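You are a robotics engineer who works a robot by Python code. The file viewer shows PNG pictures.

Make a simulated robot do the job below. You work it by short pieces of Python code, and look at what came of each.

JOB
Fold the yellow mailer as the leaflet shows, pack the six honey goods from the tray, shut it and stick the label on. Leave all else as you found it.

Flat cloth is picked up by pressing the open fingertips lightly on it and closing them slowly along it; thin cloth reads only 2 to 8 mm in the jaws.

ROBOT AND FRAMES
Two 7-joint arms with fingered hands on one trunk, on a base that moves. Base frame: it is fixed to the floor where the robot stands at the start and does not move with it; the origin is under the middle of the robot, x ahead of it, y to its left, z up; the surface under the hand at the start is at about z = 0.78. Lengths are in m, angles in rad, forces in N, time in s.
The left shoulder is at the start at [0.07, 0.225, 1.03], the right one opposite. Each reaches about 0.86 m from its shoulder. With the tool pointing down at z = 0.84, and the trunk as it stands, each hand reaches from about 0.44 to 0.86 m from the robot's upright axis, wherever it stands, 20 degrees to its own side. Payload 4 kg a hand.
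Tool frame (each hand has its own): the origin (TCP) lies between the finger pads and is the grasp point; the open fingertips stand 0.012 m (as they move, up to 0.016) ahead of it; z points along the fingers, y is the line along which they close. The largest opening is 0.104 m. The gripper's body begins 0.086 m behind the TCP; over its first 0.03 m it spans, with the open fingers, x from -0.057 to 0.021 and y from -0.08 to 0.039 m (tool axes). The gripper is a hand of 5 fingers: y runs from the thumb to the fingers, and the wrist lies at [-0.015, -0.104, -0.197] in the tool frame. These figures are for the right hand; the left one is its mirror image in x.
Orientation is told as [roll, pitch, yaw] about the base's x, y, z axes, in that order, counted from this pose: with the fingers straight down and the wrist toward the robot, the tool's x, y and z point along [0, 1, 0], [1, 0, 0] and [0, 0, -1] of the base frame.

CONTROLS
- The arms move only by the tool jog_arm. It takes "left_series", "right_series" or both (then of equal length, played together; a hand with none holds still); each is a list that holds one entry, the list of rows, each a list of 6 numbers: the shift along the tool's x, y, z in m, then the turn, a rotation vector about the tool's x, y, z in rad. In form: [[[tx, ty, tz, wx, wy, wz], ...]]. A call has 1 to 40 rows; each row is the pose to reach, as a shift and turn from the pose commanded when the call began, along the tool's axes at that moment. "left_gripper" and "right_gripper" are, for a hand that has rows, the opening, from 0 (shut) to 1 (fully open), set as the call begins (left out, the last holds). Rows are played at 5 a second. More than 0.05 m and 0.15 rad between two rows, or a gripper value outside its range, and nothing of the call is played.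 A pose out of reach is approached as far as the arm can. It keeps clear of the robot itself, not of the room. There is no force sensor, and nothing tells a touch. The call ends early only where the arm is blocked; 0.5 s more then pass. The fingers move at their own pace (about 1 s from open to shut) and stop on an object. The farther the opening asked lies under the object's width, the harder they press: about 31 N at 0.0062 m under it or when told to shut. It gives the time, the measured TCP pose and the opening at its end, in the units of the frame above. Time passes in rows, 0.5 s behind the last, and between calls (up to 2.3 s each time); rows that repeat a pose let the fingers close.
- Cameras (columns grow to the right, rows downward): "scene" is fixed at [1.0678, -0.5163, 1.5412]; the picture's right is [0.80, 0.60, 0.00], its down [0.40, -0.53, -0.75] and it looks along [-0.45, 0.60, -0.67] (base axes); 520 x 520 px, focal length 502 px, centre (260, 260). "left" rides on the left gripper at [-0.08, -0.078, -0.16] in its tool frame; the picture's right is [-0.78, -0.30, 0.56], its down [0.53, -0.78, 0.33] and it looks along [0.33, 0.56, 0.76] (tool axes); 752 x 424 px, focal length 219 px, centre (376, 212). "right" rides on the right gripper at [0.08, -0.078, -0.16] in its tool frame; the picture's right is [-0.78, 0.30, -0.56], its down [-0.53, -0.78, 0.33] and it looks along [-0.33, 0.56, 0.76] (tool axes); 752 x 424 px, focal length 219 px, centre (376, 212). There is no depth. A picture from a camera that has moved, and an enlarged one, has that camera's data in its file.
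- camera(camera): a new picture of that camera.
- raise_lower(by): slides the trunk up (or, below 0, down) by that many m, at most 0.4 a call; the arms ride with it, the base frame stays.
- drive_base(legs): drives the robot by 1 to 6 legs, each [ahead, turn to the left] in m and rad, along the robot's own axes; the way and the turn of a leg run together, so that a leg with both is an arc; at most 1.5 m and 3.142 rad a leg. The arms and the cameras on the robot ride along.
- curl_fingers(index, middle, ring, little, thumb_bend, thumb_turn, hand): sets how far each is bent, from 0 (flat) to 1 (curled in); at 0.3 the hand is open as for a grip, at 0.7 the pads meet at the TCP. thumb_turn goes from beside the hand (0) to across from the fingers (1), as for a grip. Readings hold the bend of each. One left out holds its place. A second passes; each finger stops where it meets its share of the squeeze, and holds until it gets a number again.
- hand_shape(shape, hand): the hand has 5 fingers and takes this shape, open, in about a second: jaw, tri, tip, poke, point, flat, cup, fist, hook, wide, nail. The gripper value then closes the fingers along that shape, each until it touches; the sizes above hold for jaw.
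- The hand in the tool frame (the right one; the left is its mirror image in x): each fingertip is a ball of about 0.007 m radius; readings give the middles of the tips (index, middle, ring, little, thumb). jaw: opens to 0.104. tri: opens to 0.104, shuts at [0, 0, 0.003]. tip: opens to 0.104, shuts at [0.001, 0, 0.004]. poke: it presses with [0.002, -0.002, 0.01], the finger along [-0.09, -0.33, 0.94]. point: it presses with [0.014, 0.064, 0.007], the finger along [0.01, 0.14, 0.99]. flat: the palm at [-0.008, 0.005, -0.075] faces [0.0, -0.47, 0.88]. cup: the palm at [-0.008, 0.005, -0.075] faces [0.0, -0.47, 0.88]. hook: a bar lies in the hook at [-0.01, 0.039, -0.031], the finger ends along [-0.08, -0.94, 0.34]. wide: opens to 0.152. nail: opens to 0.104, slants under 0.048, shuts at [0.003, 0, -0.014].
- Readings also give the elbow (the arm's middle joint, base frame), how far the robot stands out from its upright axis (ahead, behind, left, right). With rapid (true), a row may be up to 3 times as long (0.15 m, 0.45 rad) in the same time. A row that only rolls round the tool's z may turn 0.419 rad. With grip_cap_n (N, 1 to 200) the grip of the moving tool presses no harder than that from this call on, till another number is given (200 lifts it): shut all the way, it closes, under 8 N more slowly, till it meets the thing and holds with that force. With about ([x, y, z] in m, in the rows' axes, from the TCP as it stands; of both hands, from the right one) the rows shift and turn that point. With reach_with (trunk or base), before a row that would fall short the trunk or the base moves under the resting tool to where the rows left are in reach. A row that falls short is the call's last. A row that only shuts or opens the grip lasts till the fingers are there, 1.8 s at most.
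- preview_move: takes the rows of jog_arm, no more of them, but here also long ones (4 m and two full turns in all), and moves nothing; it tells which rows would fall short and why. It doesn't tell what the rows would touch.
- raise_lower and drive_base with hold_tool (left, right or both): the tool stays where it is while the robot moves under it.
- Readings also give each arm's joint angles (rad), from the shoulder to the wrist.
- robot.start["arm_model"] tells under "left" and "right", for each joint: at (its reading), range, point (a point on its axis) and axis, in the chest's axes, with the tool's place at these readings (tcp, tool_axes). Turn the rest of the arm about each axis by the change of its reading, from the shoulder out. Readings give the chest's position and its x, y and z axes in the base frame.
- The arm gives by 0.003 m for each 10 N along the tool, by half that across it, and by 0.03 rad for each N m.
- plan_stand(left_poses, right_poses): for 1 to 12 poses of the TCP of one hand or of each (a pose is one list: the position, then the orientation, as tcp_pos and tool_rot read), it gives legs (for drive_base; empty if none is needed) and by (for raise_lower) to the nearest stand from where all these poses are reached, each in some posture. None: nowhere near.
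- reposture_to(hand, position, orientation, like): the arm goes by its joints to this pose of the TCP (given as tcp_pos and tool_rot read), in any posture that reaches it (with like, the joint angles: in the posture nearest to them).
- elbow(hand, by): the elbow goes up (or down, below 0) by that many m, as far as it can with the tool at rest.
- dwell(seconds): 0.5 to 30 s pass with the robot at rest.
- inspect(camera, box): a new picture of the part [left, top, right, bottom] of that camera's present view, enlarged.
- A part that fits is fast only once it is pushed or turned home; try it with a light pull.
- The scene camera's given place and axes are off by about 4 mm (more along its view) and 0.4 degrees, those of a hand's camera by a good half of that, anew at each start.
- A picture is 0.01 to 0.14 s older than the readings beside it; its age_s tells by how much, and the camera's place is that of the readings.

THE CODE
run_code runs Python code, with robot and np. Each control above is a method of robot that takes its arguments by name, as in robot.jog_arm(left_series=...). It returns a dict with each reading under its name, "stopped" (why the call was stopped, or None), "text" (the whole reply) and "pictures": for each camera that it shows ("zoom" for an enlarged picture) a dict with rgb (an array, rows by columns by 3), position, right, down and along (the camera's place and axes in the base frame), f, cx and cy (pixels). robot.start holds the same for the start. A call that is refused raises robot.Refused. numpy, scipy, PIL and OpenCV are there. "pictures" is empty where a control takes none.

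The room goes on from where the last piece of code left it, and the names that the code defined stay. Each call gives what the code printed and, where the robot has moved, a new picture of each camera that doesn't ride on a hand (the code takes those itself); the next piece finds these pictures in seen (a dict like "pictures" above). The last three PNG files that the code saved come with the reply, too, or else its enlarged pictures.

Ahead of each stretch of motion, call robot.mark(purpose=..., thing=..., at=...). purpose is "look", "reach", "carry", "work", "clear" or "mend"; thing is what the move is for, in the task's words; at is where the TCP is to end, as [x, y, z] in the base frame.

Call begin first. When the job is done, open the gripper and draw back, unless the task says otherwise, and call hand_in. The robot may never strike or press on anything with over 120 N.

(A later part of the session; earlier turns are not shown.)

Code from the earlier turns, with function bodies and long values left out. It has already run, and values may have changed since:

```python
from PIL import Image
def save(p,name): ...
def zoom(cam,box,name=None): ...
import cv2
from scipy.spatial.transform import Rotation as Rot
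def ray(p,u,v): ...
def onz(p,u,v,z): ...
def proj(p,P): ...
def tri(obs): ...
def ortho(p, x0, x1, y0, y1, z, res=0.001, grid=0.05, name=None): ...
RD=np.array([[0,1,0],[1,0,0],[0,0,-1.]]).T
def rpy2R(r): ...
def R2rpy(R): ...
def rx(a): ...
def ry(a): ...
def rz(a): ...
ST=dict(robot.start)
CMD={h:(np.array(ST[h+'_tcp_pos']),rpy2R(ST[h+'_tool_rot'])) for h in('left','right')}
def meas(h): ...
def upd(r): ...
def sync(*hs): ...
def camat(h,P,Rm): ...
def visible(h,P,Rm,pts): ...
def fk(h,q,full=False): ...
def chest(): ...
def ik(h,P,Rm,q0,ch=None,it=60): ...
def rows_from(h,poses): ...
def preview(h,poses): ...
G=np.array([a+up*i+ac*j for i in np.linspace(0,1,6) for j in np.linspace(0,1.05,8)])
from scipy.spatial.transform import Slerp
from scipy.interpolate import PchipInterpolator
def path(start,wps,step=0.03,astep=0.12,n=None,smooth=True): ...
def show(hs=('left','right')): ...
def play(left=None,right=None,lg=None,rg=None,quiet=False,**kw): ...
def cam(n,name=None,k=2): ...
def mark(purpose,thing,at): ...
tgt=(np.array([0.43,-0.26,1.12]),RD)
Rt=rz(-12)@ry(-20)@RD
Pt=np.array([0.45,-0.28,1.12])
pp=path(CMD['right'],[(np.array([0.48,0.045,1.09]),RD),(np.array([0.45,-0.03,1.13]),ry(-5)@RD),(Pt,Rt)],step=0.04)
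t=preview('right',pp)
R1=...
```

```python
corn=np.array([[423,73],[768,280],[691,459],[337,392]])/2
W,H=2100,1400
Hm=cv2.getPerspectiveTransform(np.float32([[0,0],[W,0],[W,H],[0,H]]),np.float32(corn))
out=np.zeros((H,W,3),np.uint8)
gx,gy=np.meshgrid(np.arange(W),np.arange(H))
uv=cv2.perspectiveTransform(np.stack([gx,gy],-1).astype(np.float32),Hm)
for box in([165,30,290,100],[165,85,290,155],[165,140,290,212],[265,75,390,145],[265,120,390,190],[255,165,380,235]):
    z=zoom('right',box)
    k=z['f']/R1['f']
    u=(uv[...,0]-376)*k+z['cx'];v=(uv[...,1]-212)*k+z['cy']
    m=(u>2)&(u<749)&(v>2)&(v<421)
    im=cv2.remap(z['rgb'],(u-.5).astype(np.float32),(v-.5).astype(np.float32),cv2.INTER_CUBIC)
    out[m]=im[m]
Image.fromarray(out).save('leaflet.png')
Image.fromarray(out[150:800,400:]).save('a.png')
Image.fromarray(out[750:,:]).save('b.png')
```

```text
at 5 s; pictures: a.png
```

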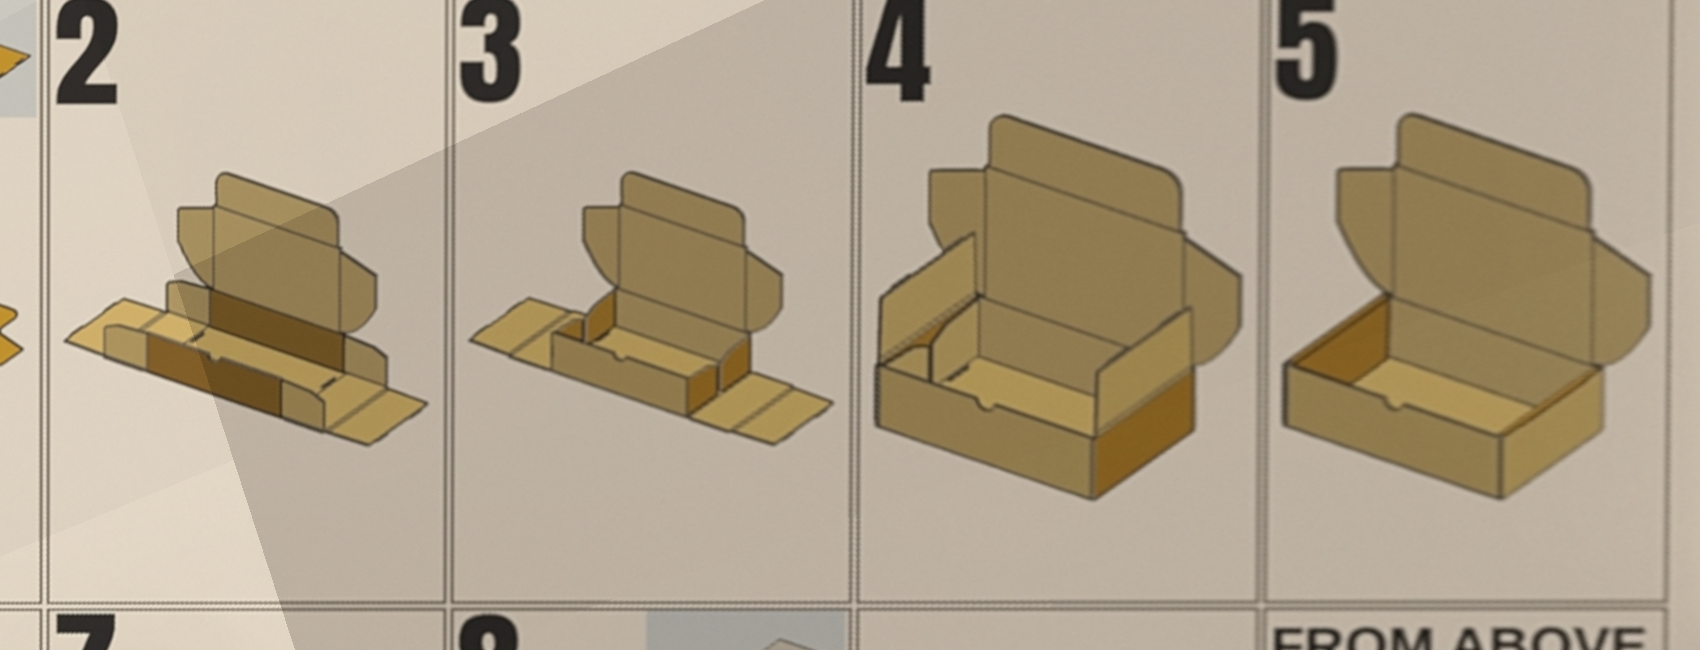

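View /workdir/runs/start0/leaflet.png

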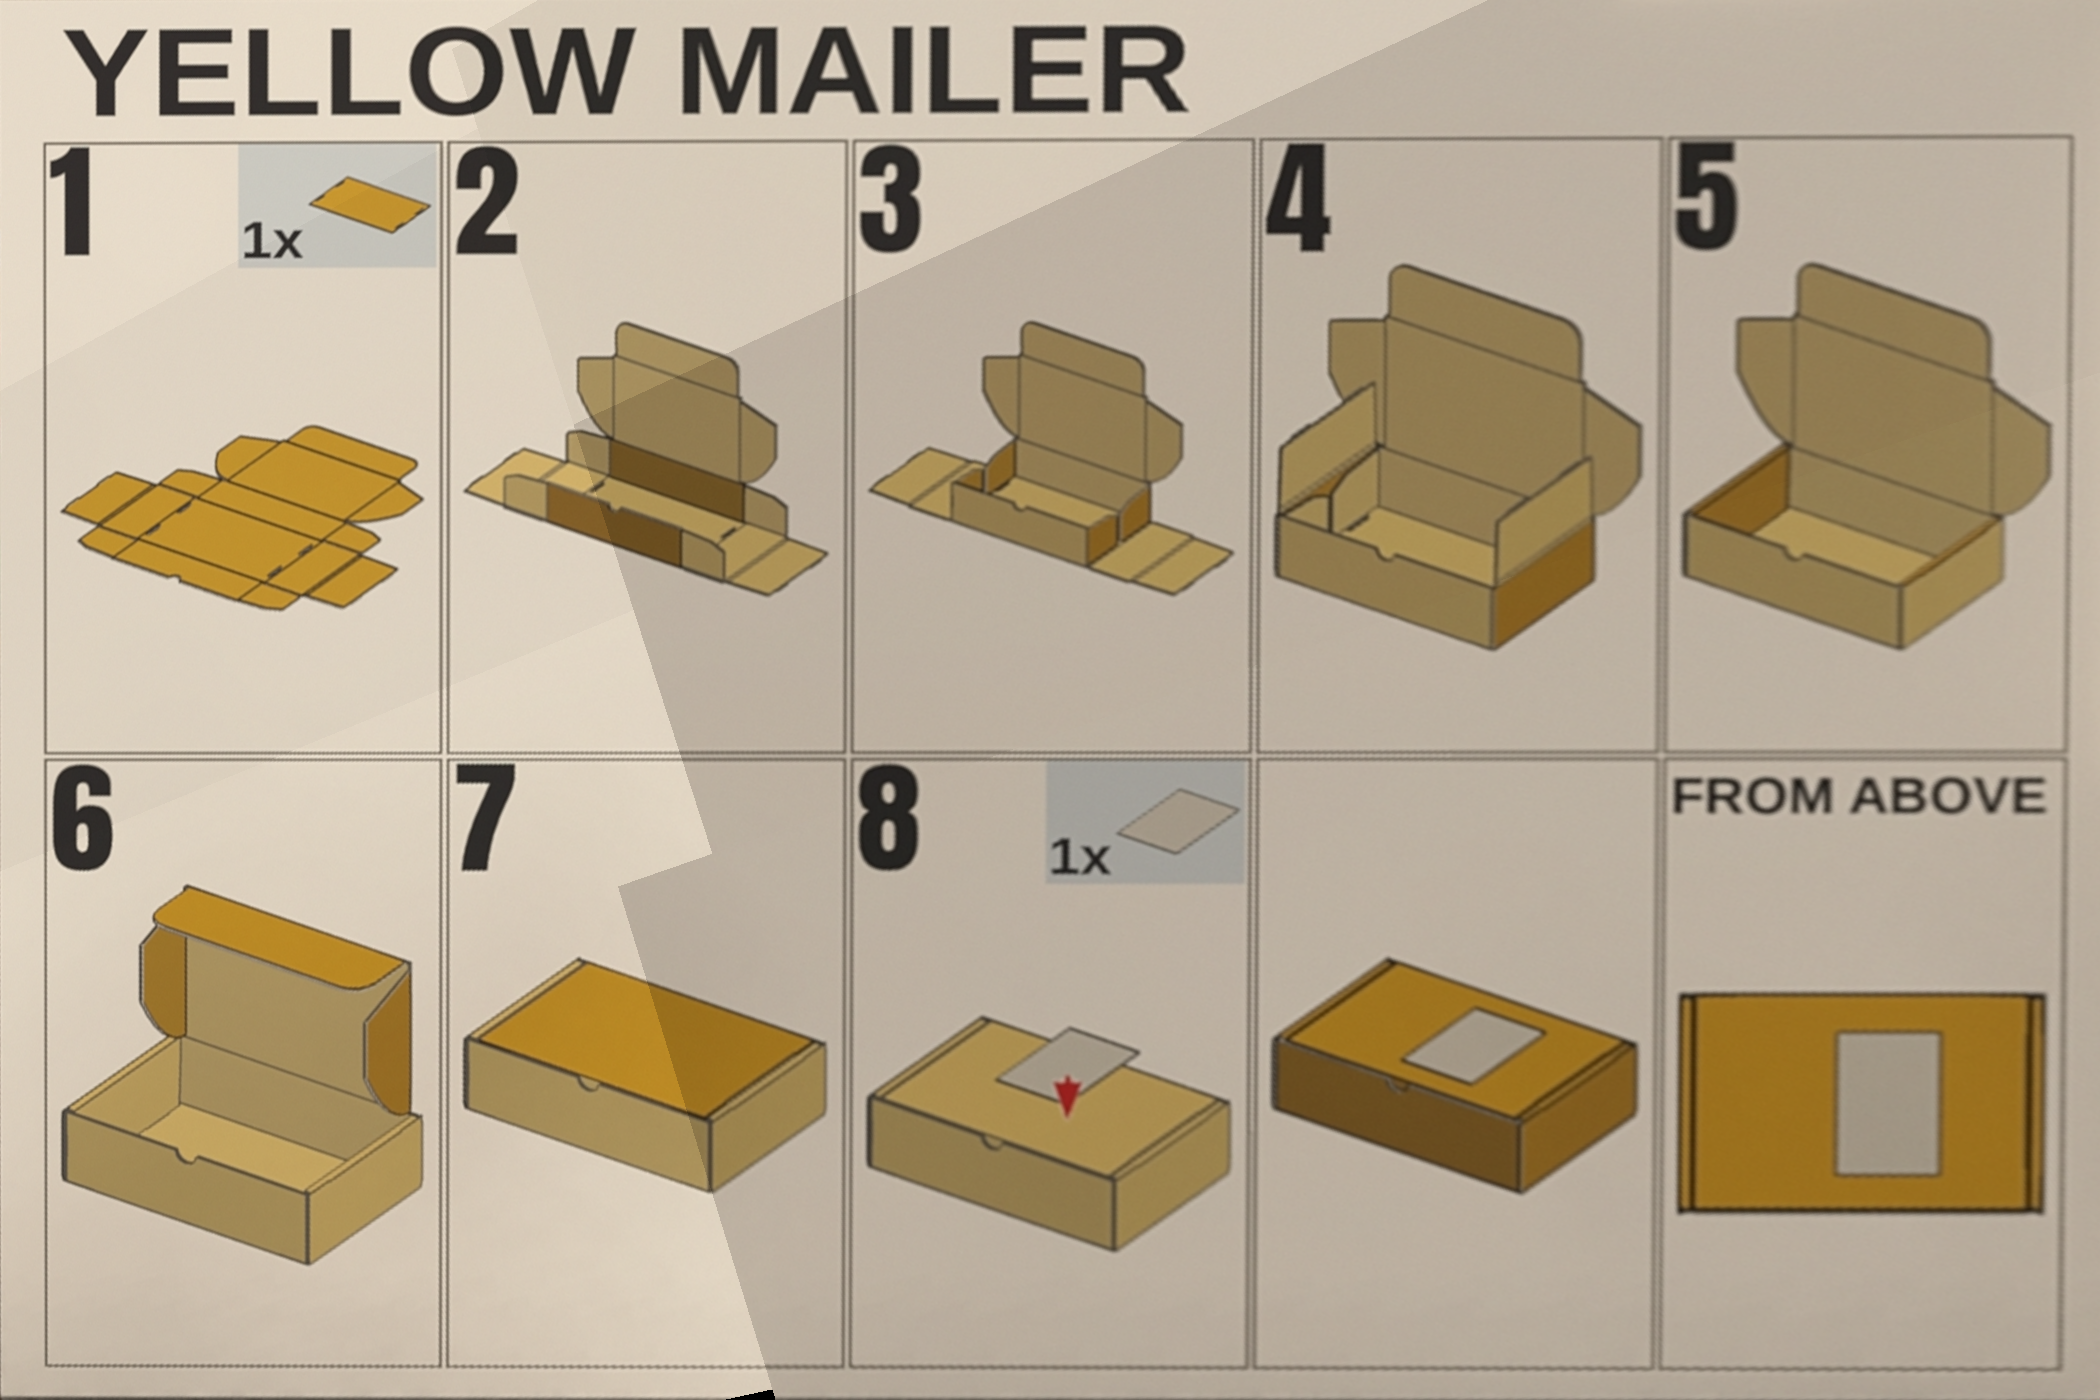

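```python
def zoomk(cam,box,name,k=2):
    p=zoom(cam,box); I=Image.fromarray(p['rgb']);I.resize((I.width*k,I.height*k),Image.LANCZOS).save(name);return p
Z1=zoomk('scene',[240,140,340,240],'a.png')
Z2=zoomk('scene',[300,130,400,230],'b.png')
Z3=zoomk('scene',[375,135,475,235],'c.png')
```

```text
at 5 s; pictures: a.png, b.png, c.png
```

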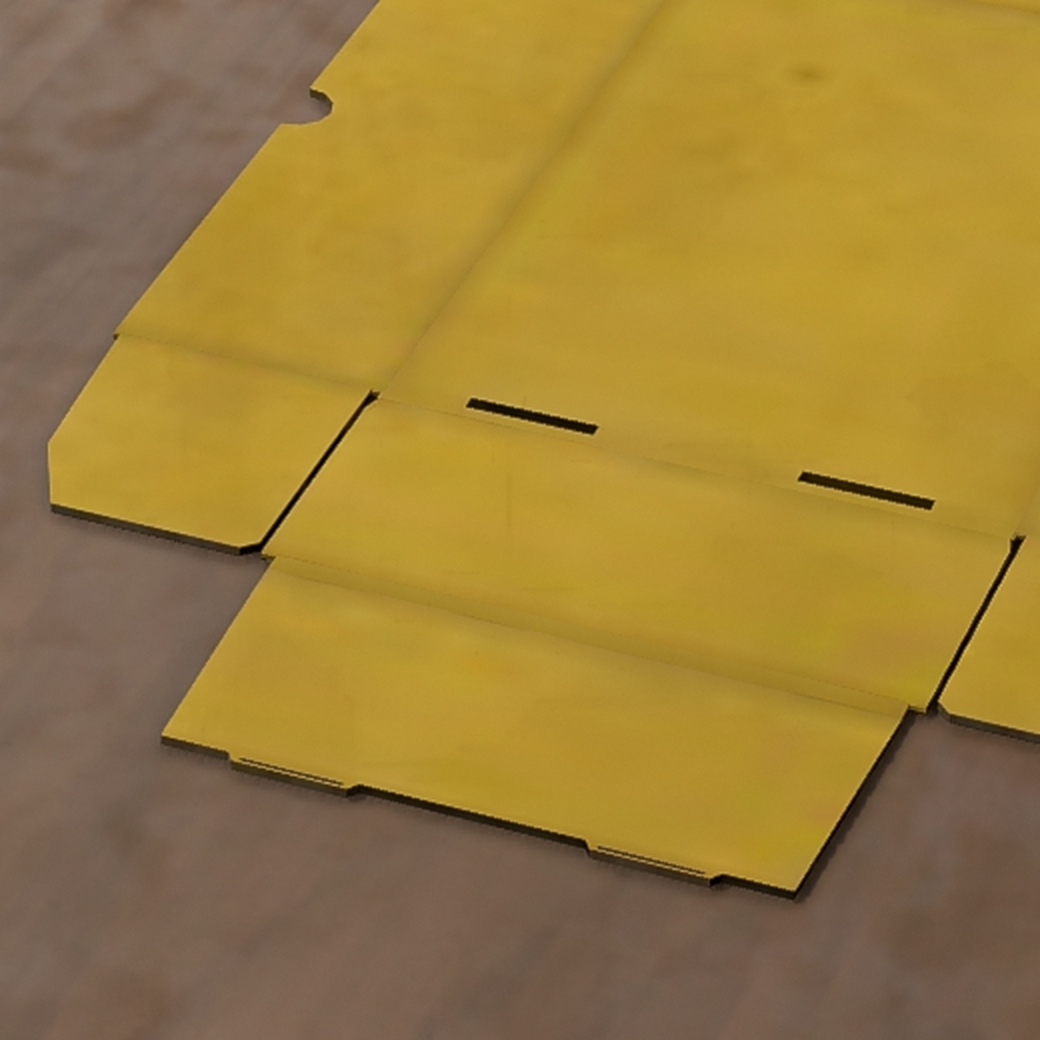

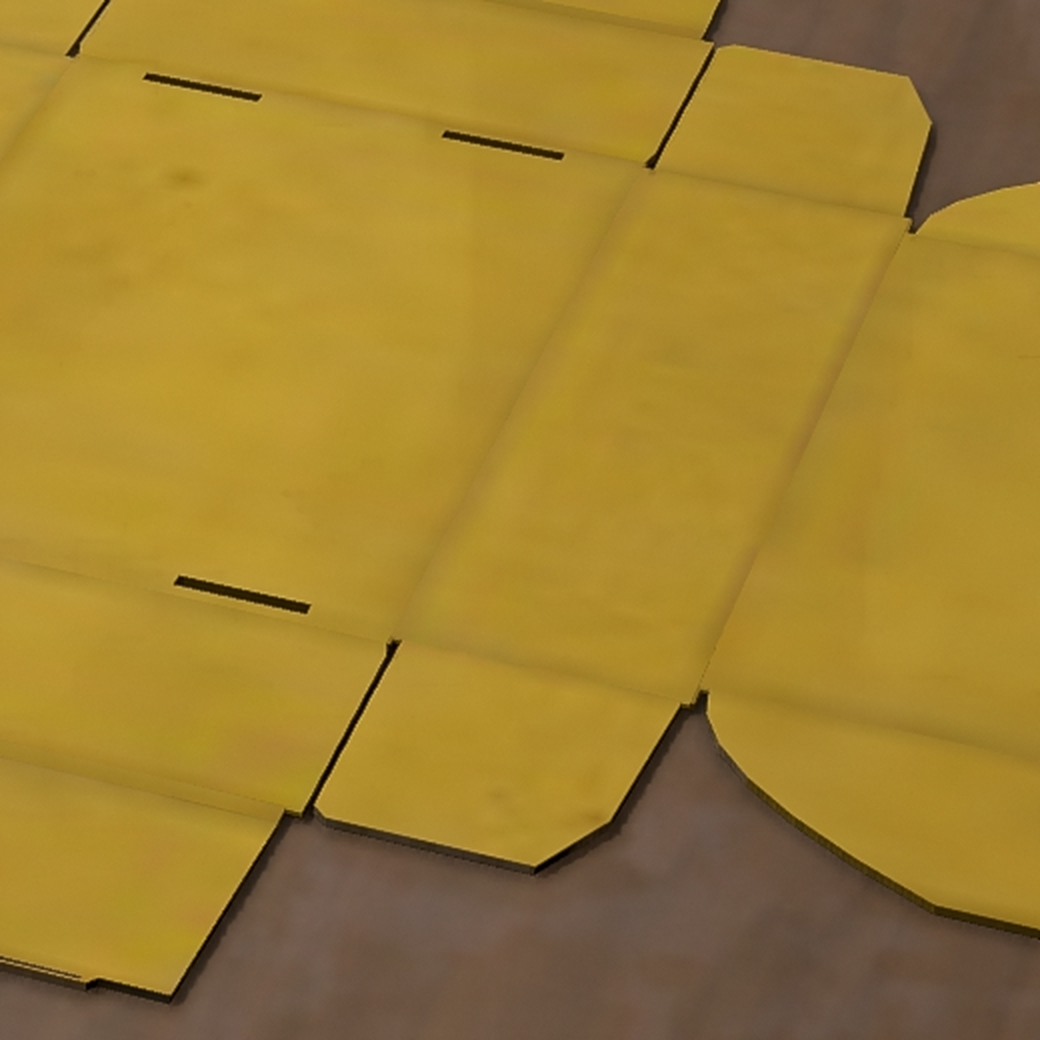

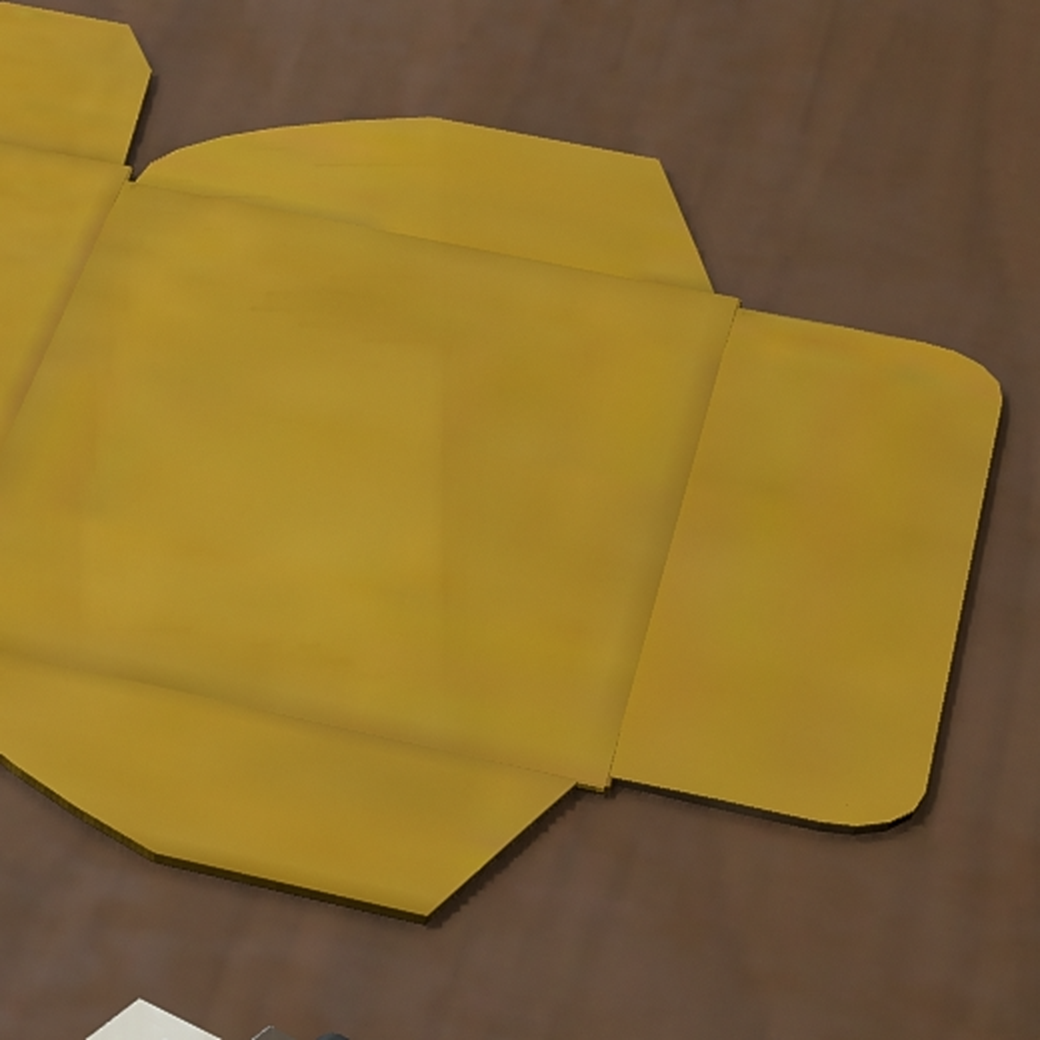

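```python
Z4=zoomk('scene',[280,100,390,210],'a.png')
L1=cam('left','b.png')
Z5=zoomk('scene',[360,220,460,320],'c.png')
```

```text
at 5 s; pictures: a.png, b.png, c.png
```

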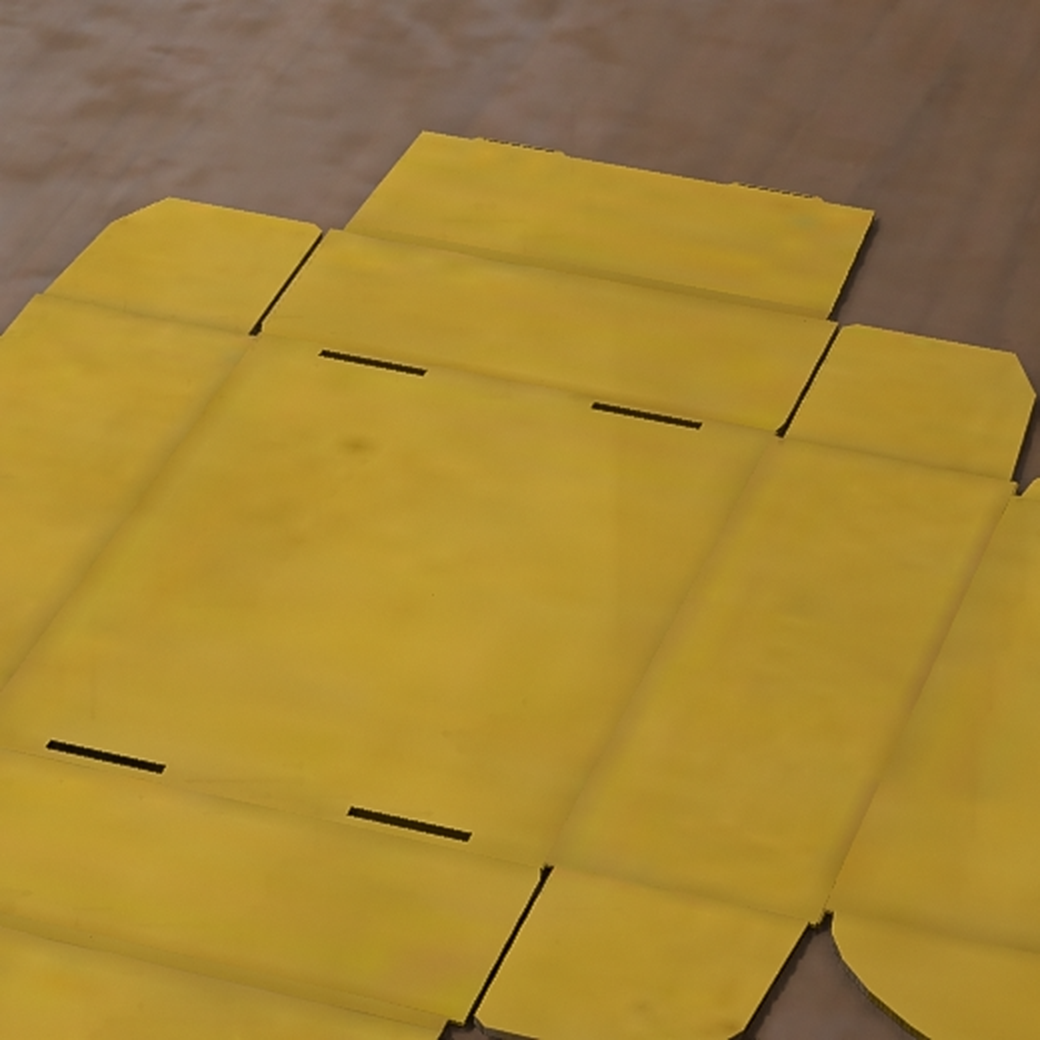

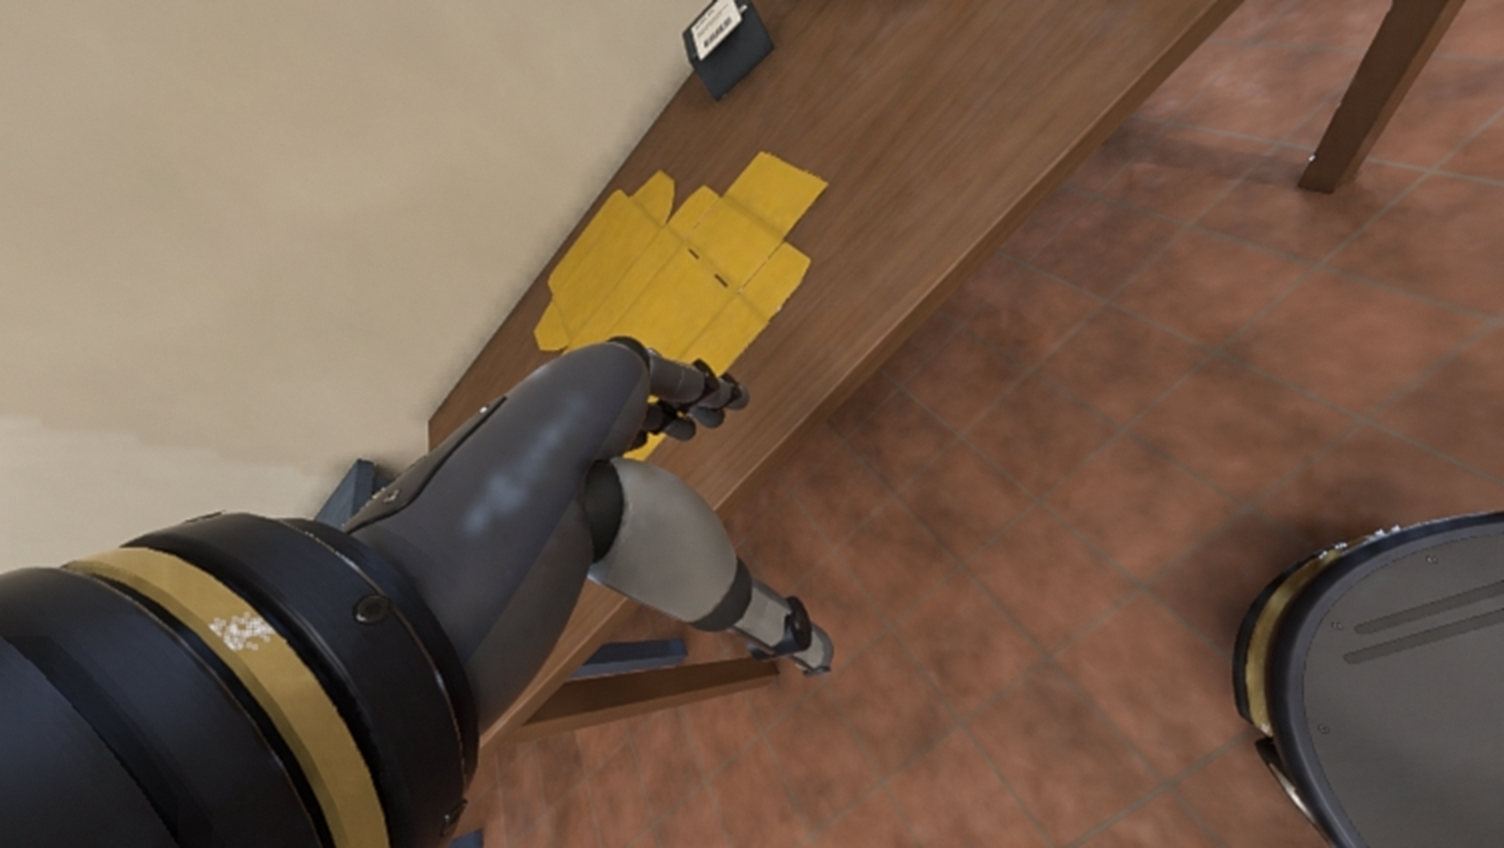

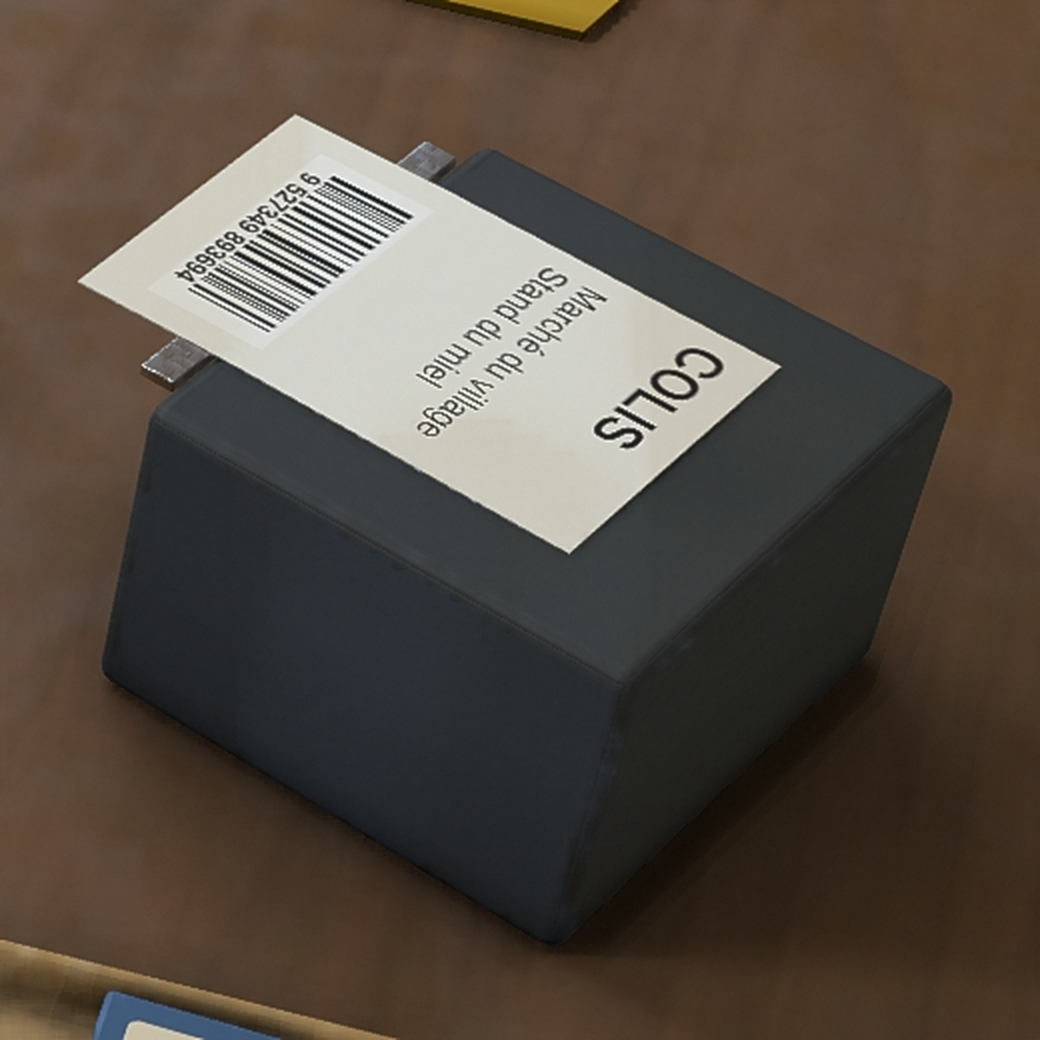

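```python
PTS={'notchR':(Z1,278,125),'notchL':(Z1,311,91),'frontR':(Z1,114,333),'earFR1':(Z1,49,442),'earFR2':(Z1,51,505),'earFR3':(Z1,242,547),'earFR4':(Z1,258,541),'baseFR':(Z1,378,394),
'slotRF0':(Z1,469,402),'slotRF1':(Z1,597,429),'slotRB0':(Z1,801,476),'slotRB1':(Z1,934,504),'baseBR':(Z1,1016,539),'outRF':(Z1,262,553),'outRB':(Z1,926,710),'inRF':(Z1,161,738),'inRB':(Z1,795,891),
'tabRF0':(Z1,231,760),'tabRF1':(Z1,347,789),'tabRB0':(Z1,589,848),'tabRB1':(Z1,712,879),'strip':(Z1,895,724),
'baseFL':(Z2,72,55),'baseBL':(Z2,651,167),'backR':(Z2,697,703),'backL':(Z2,910,218),'earBR3':(Z2,326,822),'earBR2':(Z2,533,867),'earBR1':(Z2,611,819),'earBR0':(Z2,682,703),'lidR0':(Z2,707,691),'lidL0':(Z2,915,233),
'slotLF0':(Z2,145,76),'slotLF1':(Z2,261,97),'slotLB0':(Z2,444,134),'slotLB1':(Z2,563,156),'dustRa':(Z2,722,750),'dustRb':(Z2,805,827),
'lidR1':(Z3,606,789),'lidL1':(Z3,739,298),'dustR1':(Z3,154,852),'dustR2':(Z3,427,915),'dustR3':(Z3,576,783),'dustL1':(Z3,433,117),'dustL2':(Z3,659,159),'dustL3':(Z3,714,292),'tuckR0':(Z3,613,777),'tuckL':(Z3,1001,400),'tuckR':(Z3,928,790),
'inLF':(Z4,423,131),'inLB':(Z4,875,211),'frontL':(Z4,36,294),'earFL2':(Z4,168,198)}
Wp={k:onz(p,u/2,v/2,0.783) for k,(p,u,v) in PTS.items()}
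c=(Wp['baseFR']+Wp['baseBR']+Wp['baseFL']+Wp['baseBL'])/4
e=(Wp['inLF']+Wp['inLB']-Wp['inRF']-Wp['inRB']);a1=np.degrees(np.arctan2(-e[0],e[1]))
e=(Wp['lidR1']+Wp['lidL1']-Wp['frontR']-Wp['frontL']);a2=np.degrees(np.arctan2(e[1],e[0]))
print(c,a1,a2)
Rb=rz((a1+a2)/2)
for k in Wp: print(k,((Rb.T@(Wp[k]-c))*1000).round(1)[:2])
ZL=zoomk('left',[300,65,430,170],'a.png')
```

```text
[0.4448 0.6191 0.783 ] 14.055546240997993 14.219063311421746
notchR [-166.6  -11.4]
notchL [-165.1   10.4]
frontR [-165.9 -132.3]
earFR1 [-160.4 -188.3]
earFR2 [-147.9 -215.3]
earFR3 [ -94.8 -214.1]
earFR4 [ -92.1 -210. ]
baseFR [ -88.6 -133.2]
slotRF0 [ -64.8 -127.6]
slotRF1 [ -28.9 -126.9]
slotRB0 [  27.8 -127.7]
slotRB1 [  63.7 -127. ]
baseBR [  87.9 -134.4]
outRF [ -89.1 -214.7]
outRB [  88.  -215.3]
inRF [ -81.8 -298.4]
inRB [  80.4 -297.2]
tabRF0 [ -62.5 -300.2]
tabRF1 [ -32.1 -300.3]
tabRB0 [  29.9 -300.1]
tabRB1 [  60.8 -300.3]
strip [  82.7 -223.9]
baseFL [-88.8 133.8]
baseBL [ 89.6 133.8]
backR [ 166.8 -130.9]
backL [165.8 133.3]
earBR3 [  94.5 -216.3]
earBR2 [ 146.3 -214.9]
earBR1 [ 159.  -188.2]
earBR0 [ 163.2 -132.3]
lidR0 [ 167.8 -124.6]
lidL0 [168.9 125.3]
slotLF0 [-64.3 129.7]
slotLF1 [-28.3 130.6]
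slotLB0 [ 28.3 129.7]
slotLB1 [ 64.1 130.3]
dustRa [ 177.4 -148.7]
dustRb [ 203.9 -173.1]
lidR1 [ 336.7 -124.3]
lidL1 [337.4 125.5]
dustR1 [ 239.6 -192.4]
dustR2 [ 304.7 -192.4]
dustR3 [ 329.6 -124.6]
dustL1 [241.8 195.7]
dustL2 [306.2 195.9]
dustL3 [330.6 126.2]
tuckR0 [ 337.6 -118.6]
tuckL [409.6  98.3]
tuckR [409.7 -94.5]
inLF [-81.3 299.9]
inLB [ 81.6 300.5]
frontL [-165.8  132. ]
earFL2 [-148.   215.8]
at 5 s; pictures: a.png
```

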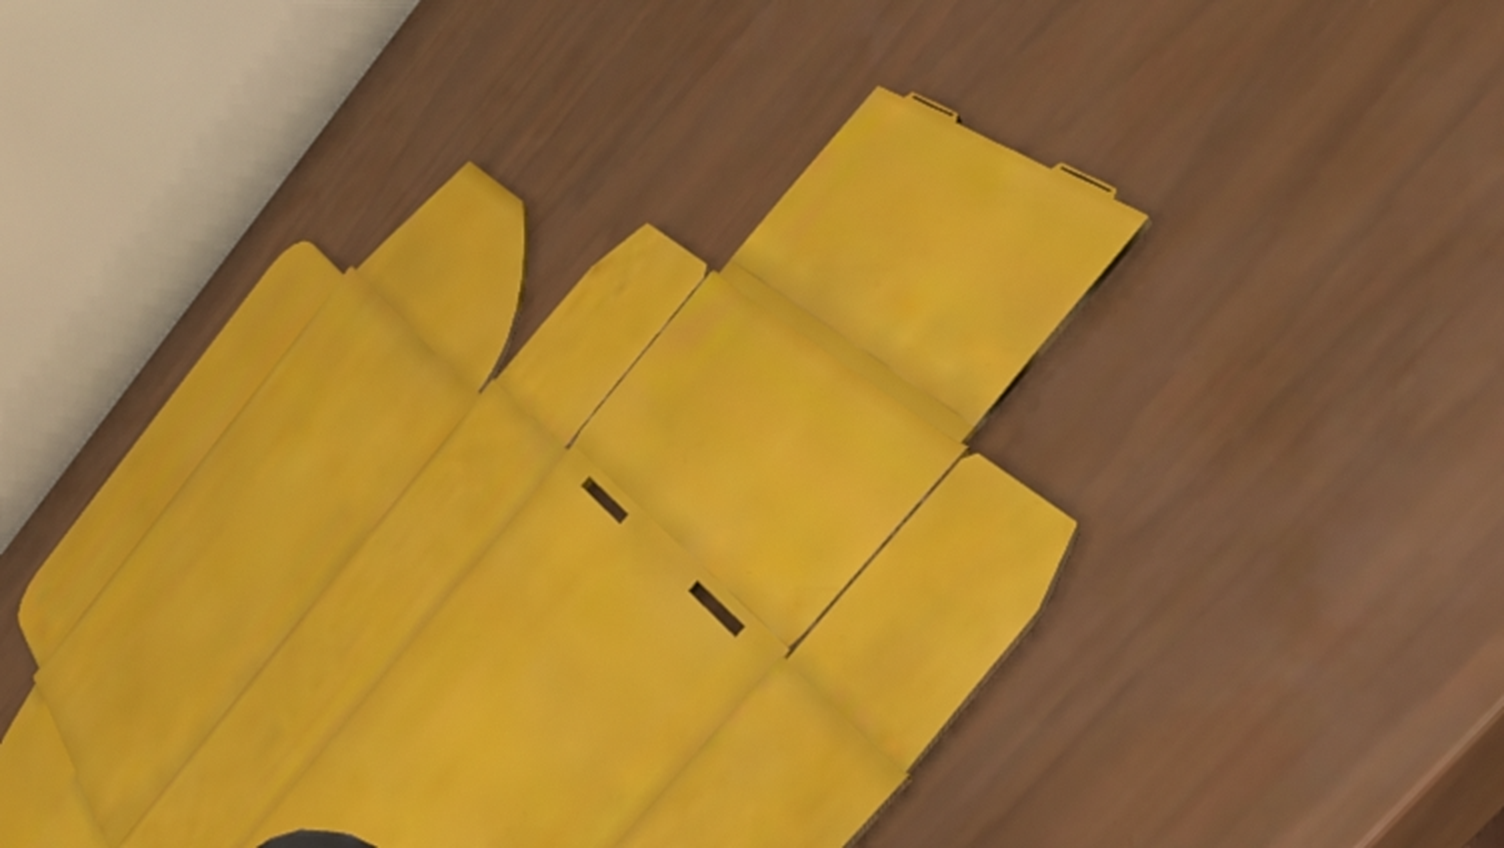

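```python
a=zoomk('right',[325,280,425,345],'a.png')
b=zoomk('right',[360,165,460,230],'b.png')
c_=zoomk('scene',[125,15,211,101],'c.png')
```

```text
at 5 s; pictures: a.png, b.png, c.png
```

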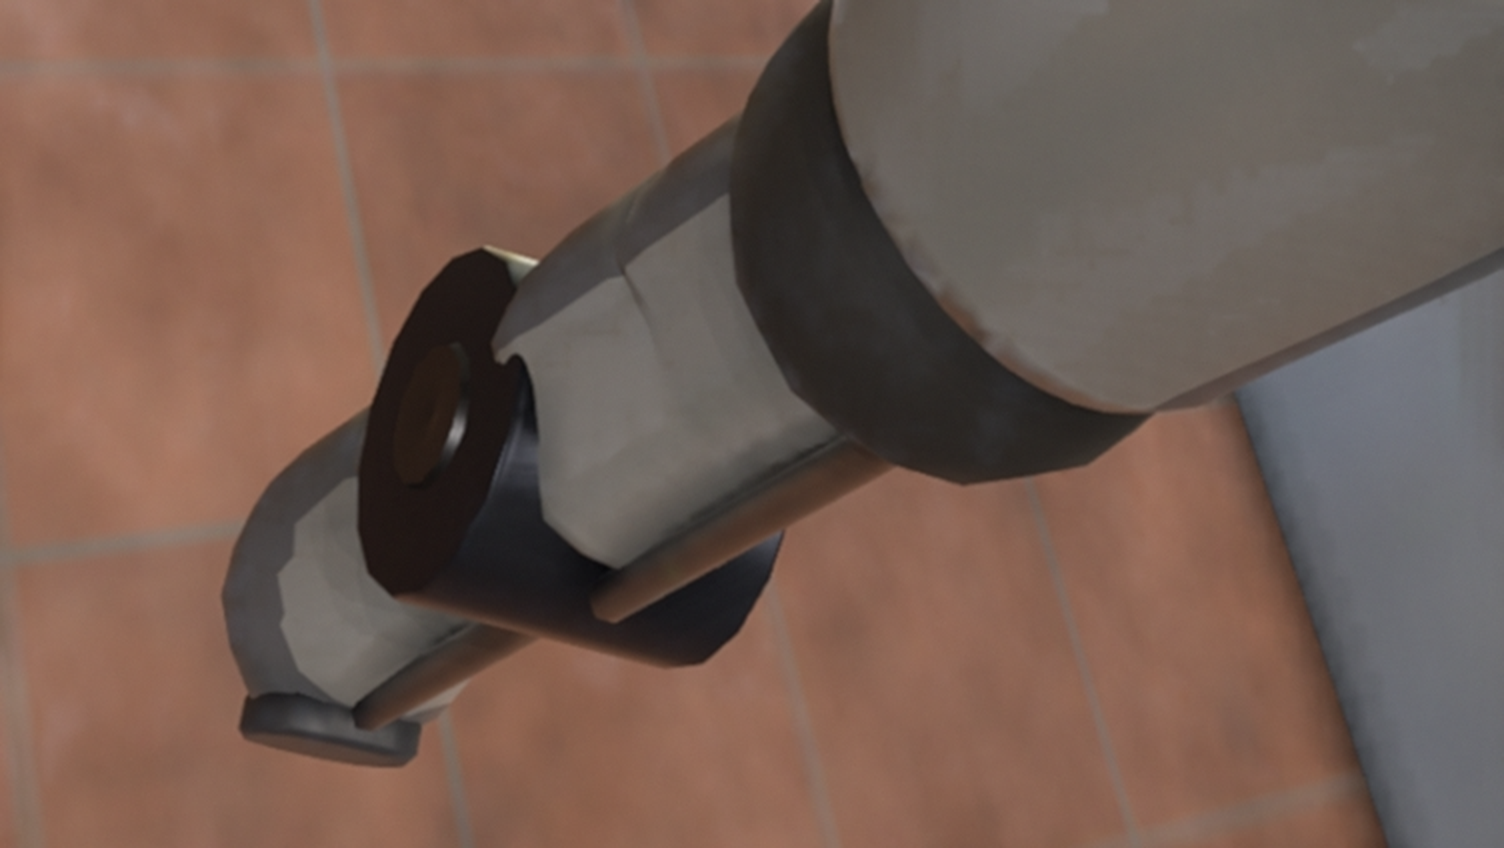

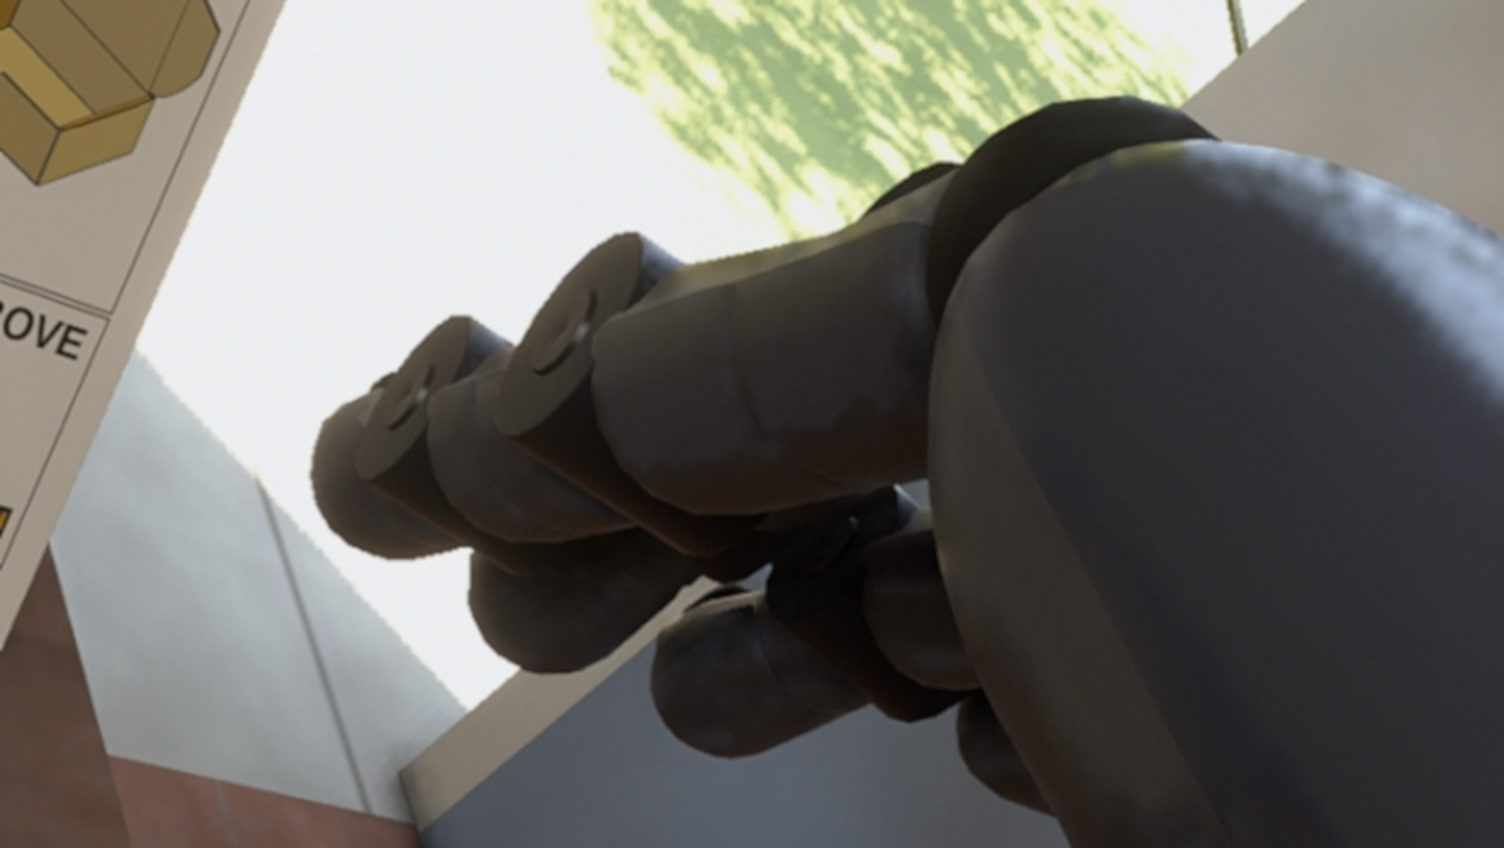

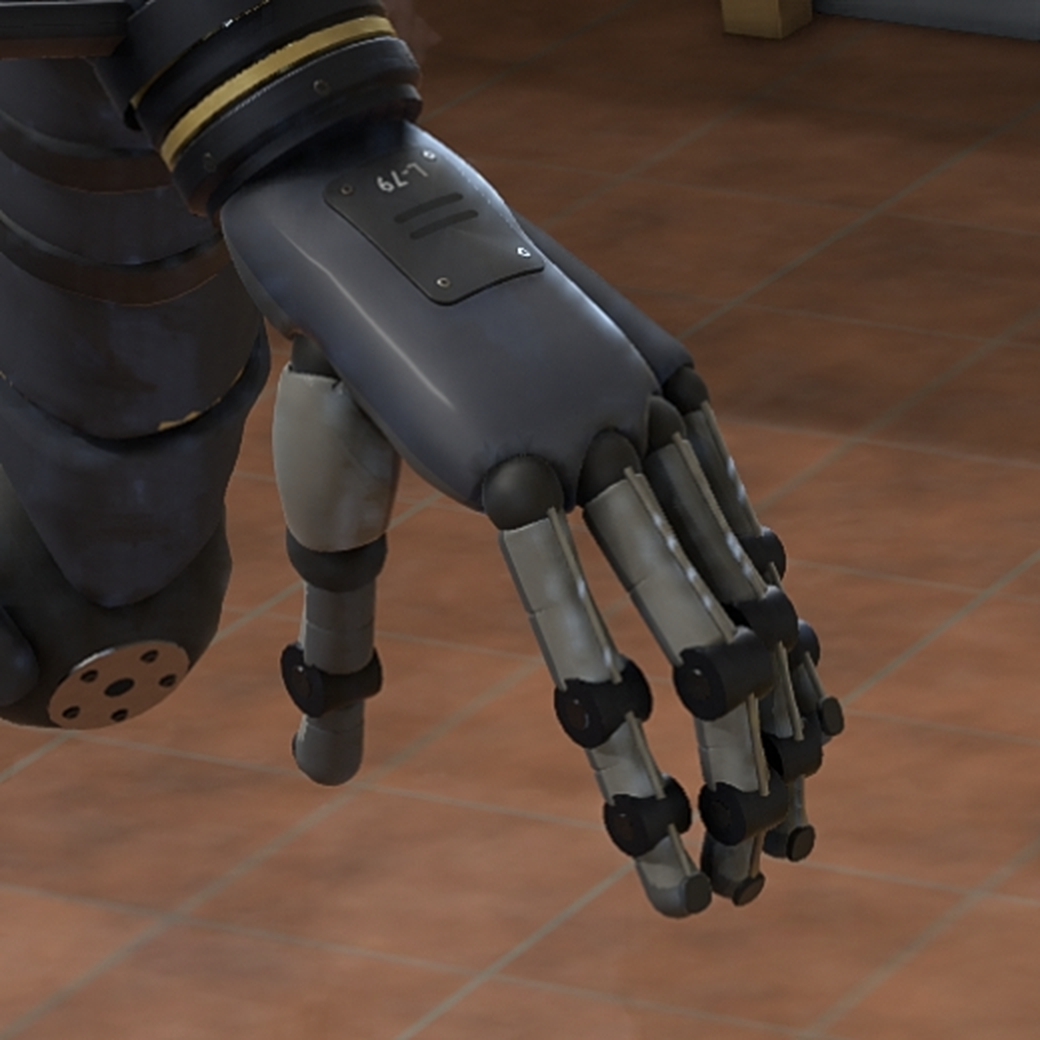

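```python
Pl,Rl=meas('left')
tips=np.array(ST['left_fingertips'])
Wt=Pl+tips@Rl.T
print('tips proj',proj(c_,Wt)*2)
obs={'iMCP':(522,492,-0.014),'iPIP':(603,700,-0.010),'iDIP':(647,815,-0.008),'itip':(675,888,-0.006),'tCMC':(315,350,0),'tMCP':(336,560,0),'tIP':(331,680,0),'ttip':(328,752,0)}
off=(proj(c_,Wt[[0,4]])*2-np.array([[675,888],[328,752]])).mean(0);print('off px',off)
for k,(u,v,x) in obs.items():
    o,d=ray(c_,(u+off[0])/2,(v+off[1])/2);o=Rl.T@(o-Pl);d=Rl.T@d
    print(k,(o+d*(x-o[0])/d[0])*1000)
# hand camera check
print(proj(L1,Wt))
BX=dict(c=np.array([0.445,0.612,0.78]),a=14.1)
def B(u,v,z): return BX['c']+rz(BX['a'])@np.array([u,v,z])/1000
def toB(P): return (np.asarray(P)-BX['c'])@rz(BX['a'])*1000
def O(yaw=0,pitch=0,roll=0): return rz(BX['a']+yaw)@ry(pitch)@rx(roll)@RD
keys={'front0':('right',(-182,-60,12),O(10,0)),'front1':('right',(-75,-60,55),O(10,-30)),
'hold':('left',(0,70,14),O(-40,0)),
'side0':('right',(0,-315,12),O(90,0)),'side1':('right',(0,-150,130),O(90,-30)),'side2':('right',(0,-130,40),O(90,0)),
'dust0':('right',(270,-200,12),O(-90,60)),'dust0b':('right',(225,-195,12),O(60,0)),
'dust1':('right',(89,-175,180),rz(14.1)@np.array([[0,0,1],[1,0,0],[0,1,0.]]).T)}
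rng=np.random.default_rng(0)
for D in(0.48,0.55,0.62):
  for tz in(1.03,1.13):
    ch=(B(-D*1000,0,0)*[1,1,0]+[0,0,tz],rz(BX['a']))
    print('D',D,'tz',tz)
    for k,(h,p,Rm) in keys.items():
        q,e=ik(h,B(*p),Rm,ST[h+'_joint angles'],ch,150)
        print('  ',k,q.round(2),round(e,3))
```

```text
tips proj [[649.089  901.1305]
 [705.4152 886.3923]
 [758.172  840.5232]
 [786.5299 736.374 ]
 [304.5063 763.8399]]
off px [-24.7023  12.4852]
iMCP [-14.      32.3605 -82.6918]
iPIP [-10.      46.1279 -38.9075]
iDIP [ -8.      54.0091 -14.0738]
itip [-6.    58.377  2.389]
tCMC [ -0.     -44.8241 -93.2457]
tMCP [  0.     -47.753  -45.8013]
tIP [  0.     -55.4353 -16.2388]
ttip [  0.     -60.1681   1.9739]
[[369.7849 201.7318]
 [358.2341 210.474 ]
 [342.8303 216.6959]
 [320.3597 219.9057]
 [407.709  326.2153]]
D 0.48 tz 1.03
   front0 [ 1.94  0.23 -2.02  2.48 -2.12  1.42 -0.96] 0.048
   front1 [ 1.81  0.32 -2.16  2.48 -2.83  1.74 -0.96] 0.037
   hold [ 0.83  0.59 -0.83  2.11  0.86 -1.48  0.42] 0.0
   side0 [ 2.09  0.86 -2.54  2.12 -2.03  0.37 -2.97] 0.194
   side1 [ 2.2   0.84 -2.54  1.7  -2.83 -0.93 -1.92] 0.028
   side2 [ 2.22  0.62 -2.53  2.19 -1.81  0.2  -2.97] 0.106
   dust0 [ 1.49  0.17 -1.46  0.06 -1.27  1.53 -1.69] 0.033
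   dust0b [ 1.91  0.72 -2.24  1.52 -1.73  0.4  -2.97] 0.166
   dust1 [ 0.77  1.12 -0.82  1.8  -0.5   0.39 -2.94] 0.0
D 0.48 tz 1.13
   front0 [ 1.42  0.36 -2.16  2.48 -2.72  1.66 -1.02] 0.013
   front1 [ 1.83 -0.05 -2.54  2.43 -2.83  1.79 -0.46] 0.022
   hold [ 0.6   0.58 -0.86  2.02  0.67 -1.28  0.32] 0.0
   side0 [ 1.77  1.05 -2.54  1.99 -2.47  0.13 -2.97] 0.159
   side1 [ 1.97  0.85 -2.52  1.68 -2.83 -0.86 -2.13] 0.015
   side2 [ 1.96  0.6  -2.54  2.04 -1.99  0.13 -2.97] 0.082
   dust0 [ 1.34  0.19 -1.54  0.11 -1.17  1.35 -1.72] 0.044
   dust0b [ 1.59  0.38 -2.54  0.78 -2.83 -0.7  -1.68] 0.054
   dust1 [ 0.38  0.85 -0.45  1.67 -0.8   0.57 -2.97] 0.0
D 0.55 tz 1.03
   front0 [ 1.71  0.54 -1.88  2.48 -2.31  1.5  -1.28] 0.003
   front1 [ 2.19  0.2  -2.5   2.43 -2.83  1.38 -0.62] 0.0
   hold [-1.12  2.52  0.88  1.91  1.31 -0.5   0.77] 0.022
   side0 [ 2.03  0.94 -2.54  2.01 -2.2   0.25 -2.97] 0.2
   side1 [ 2.13  0.71 -2.53  1.44 -2.83 -1.06 -1.88] 0.0
   side2 [ 2.01  0.51 -2.54  1.53 -2.83 -0.63 -1.94] 0.106
   dust0 [ 1.49  0.16 -1.41  0.06 -1.31  1.5  -1.67] 0.096
   dust0b [ 1.86  0.65 -2.19  1.32 -1.76  0.38 -2.97] 0.198
   dust1 [ 0.97  0.95 -0.95  1.51 -0.51  0.5  -2.96] 0.0
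D 0.55 tz 1.13
   front0 [ 1.42  0.53 -2.02  2.38 -2.69  1.48 -1.26] 0.0
   front1 [ 1.91  0.04 -2.54  2.26 -2.83  1.52 -0.56] 0.03
   hold [ 0.72  0.5  -0.85  1.76  0.76 -1.22  0.18] 0.0
   side0 [ 1.83  0.94 -2.54  1.88 -2.27  0.12 -2.97] 0.21
   side1 [ 1.89  0.71 -2.48  1.39 -2.83 -1.01 -2.05] 0.0
   side2 [ 1.95  0.55 -2.54  1.9  -1.97  0.08 -2.97] 0.141
   dust0 [ 1.34  0.15 -1.42  0.06 -1.27  1.37 -1.72] 0.111
   dust0b [ 1.36  0.18 -2.54  0.15 -2.83 -1.02 -1.55] 0.068
   dust1 [ 0.59  0.7  -0.49  1.37 -0.87  0.7  -2.97] 0.0
D 0.62 tz 1.03
   front0 [ 1.65  0.61 -1.81  2.29 -2.3   1.38 -1.51] 0.0
   front1 [ 2.19  0.23 -2.53  2.21 -2.83  1.15 -0.69] 0.004
   hold [-1.12  2.54  0.86  1.73  1.57 -0.42  0.48] 0.052
   side0 [ 1.98  0.88 -2.54  1.83 -2.24  0.09 -2.97] 0.211
   side1 [ 1.96  0.54 -2.47  1.03 -2.79 -1.25 -1.83] 0.0
   side2 [ 2.11  0.5  -2.54  1.85 -1.84  0.07 -2.97] 0.156
   dust0 [ 1.49  0.14 -1.37  0.06 -1.34  1.46 -1.65] 0.16
   dust0b [ 1.89  0.6  -2.22  1.11 -1.77  0.33 -2.97] 0.283
   dust1 [ 1.08  0.74 -0.93  1.14 -0.58  0.67 -2.97] 0.0
D 0.62 tz 1.13
   front0 [ 1.43  0.57 -1.94  2.19 -2.6   1.31 -1.44] 0.0
   front1 [ 1.93  0.11 -2.54  2.06 -2.83  1.27 -0.67] 0.034
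   hold [ 0.84  0.39 -0.84  1.45  0.83 -1.16  0.02] 0.0
   side0 [ 1.29  0.4  -2.54  0.06 -2.83 -1.58 -2.06] 0.07
   side1 [ 1.74  0.54 -2.4   0.97 -2.82 -1.21 -1.96] 0.0
   side2 [ 1.71  0.38 -2.54  1.08 -2.83 -0.8  -2.01] 0.079
   dust0 [ 1.35  0.13 -1.38  0.06 -1.3   1.35 -1.7 ] 0.176
   dust0b [ 1.73  0.35 -2.54  0.99 -1.56  0.02 -2.97] 0.189
   dust1 [ 0.76  0.37 -0.17  0.97 -1.27  1.   -2.97] 0.0
at 5 s; pictures: none, as the robot has not moved
```

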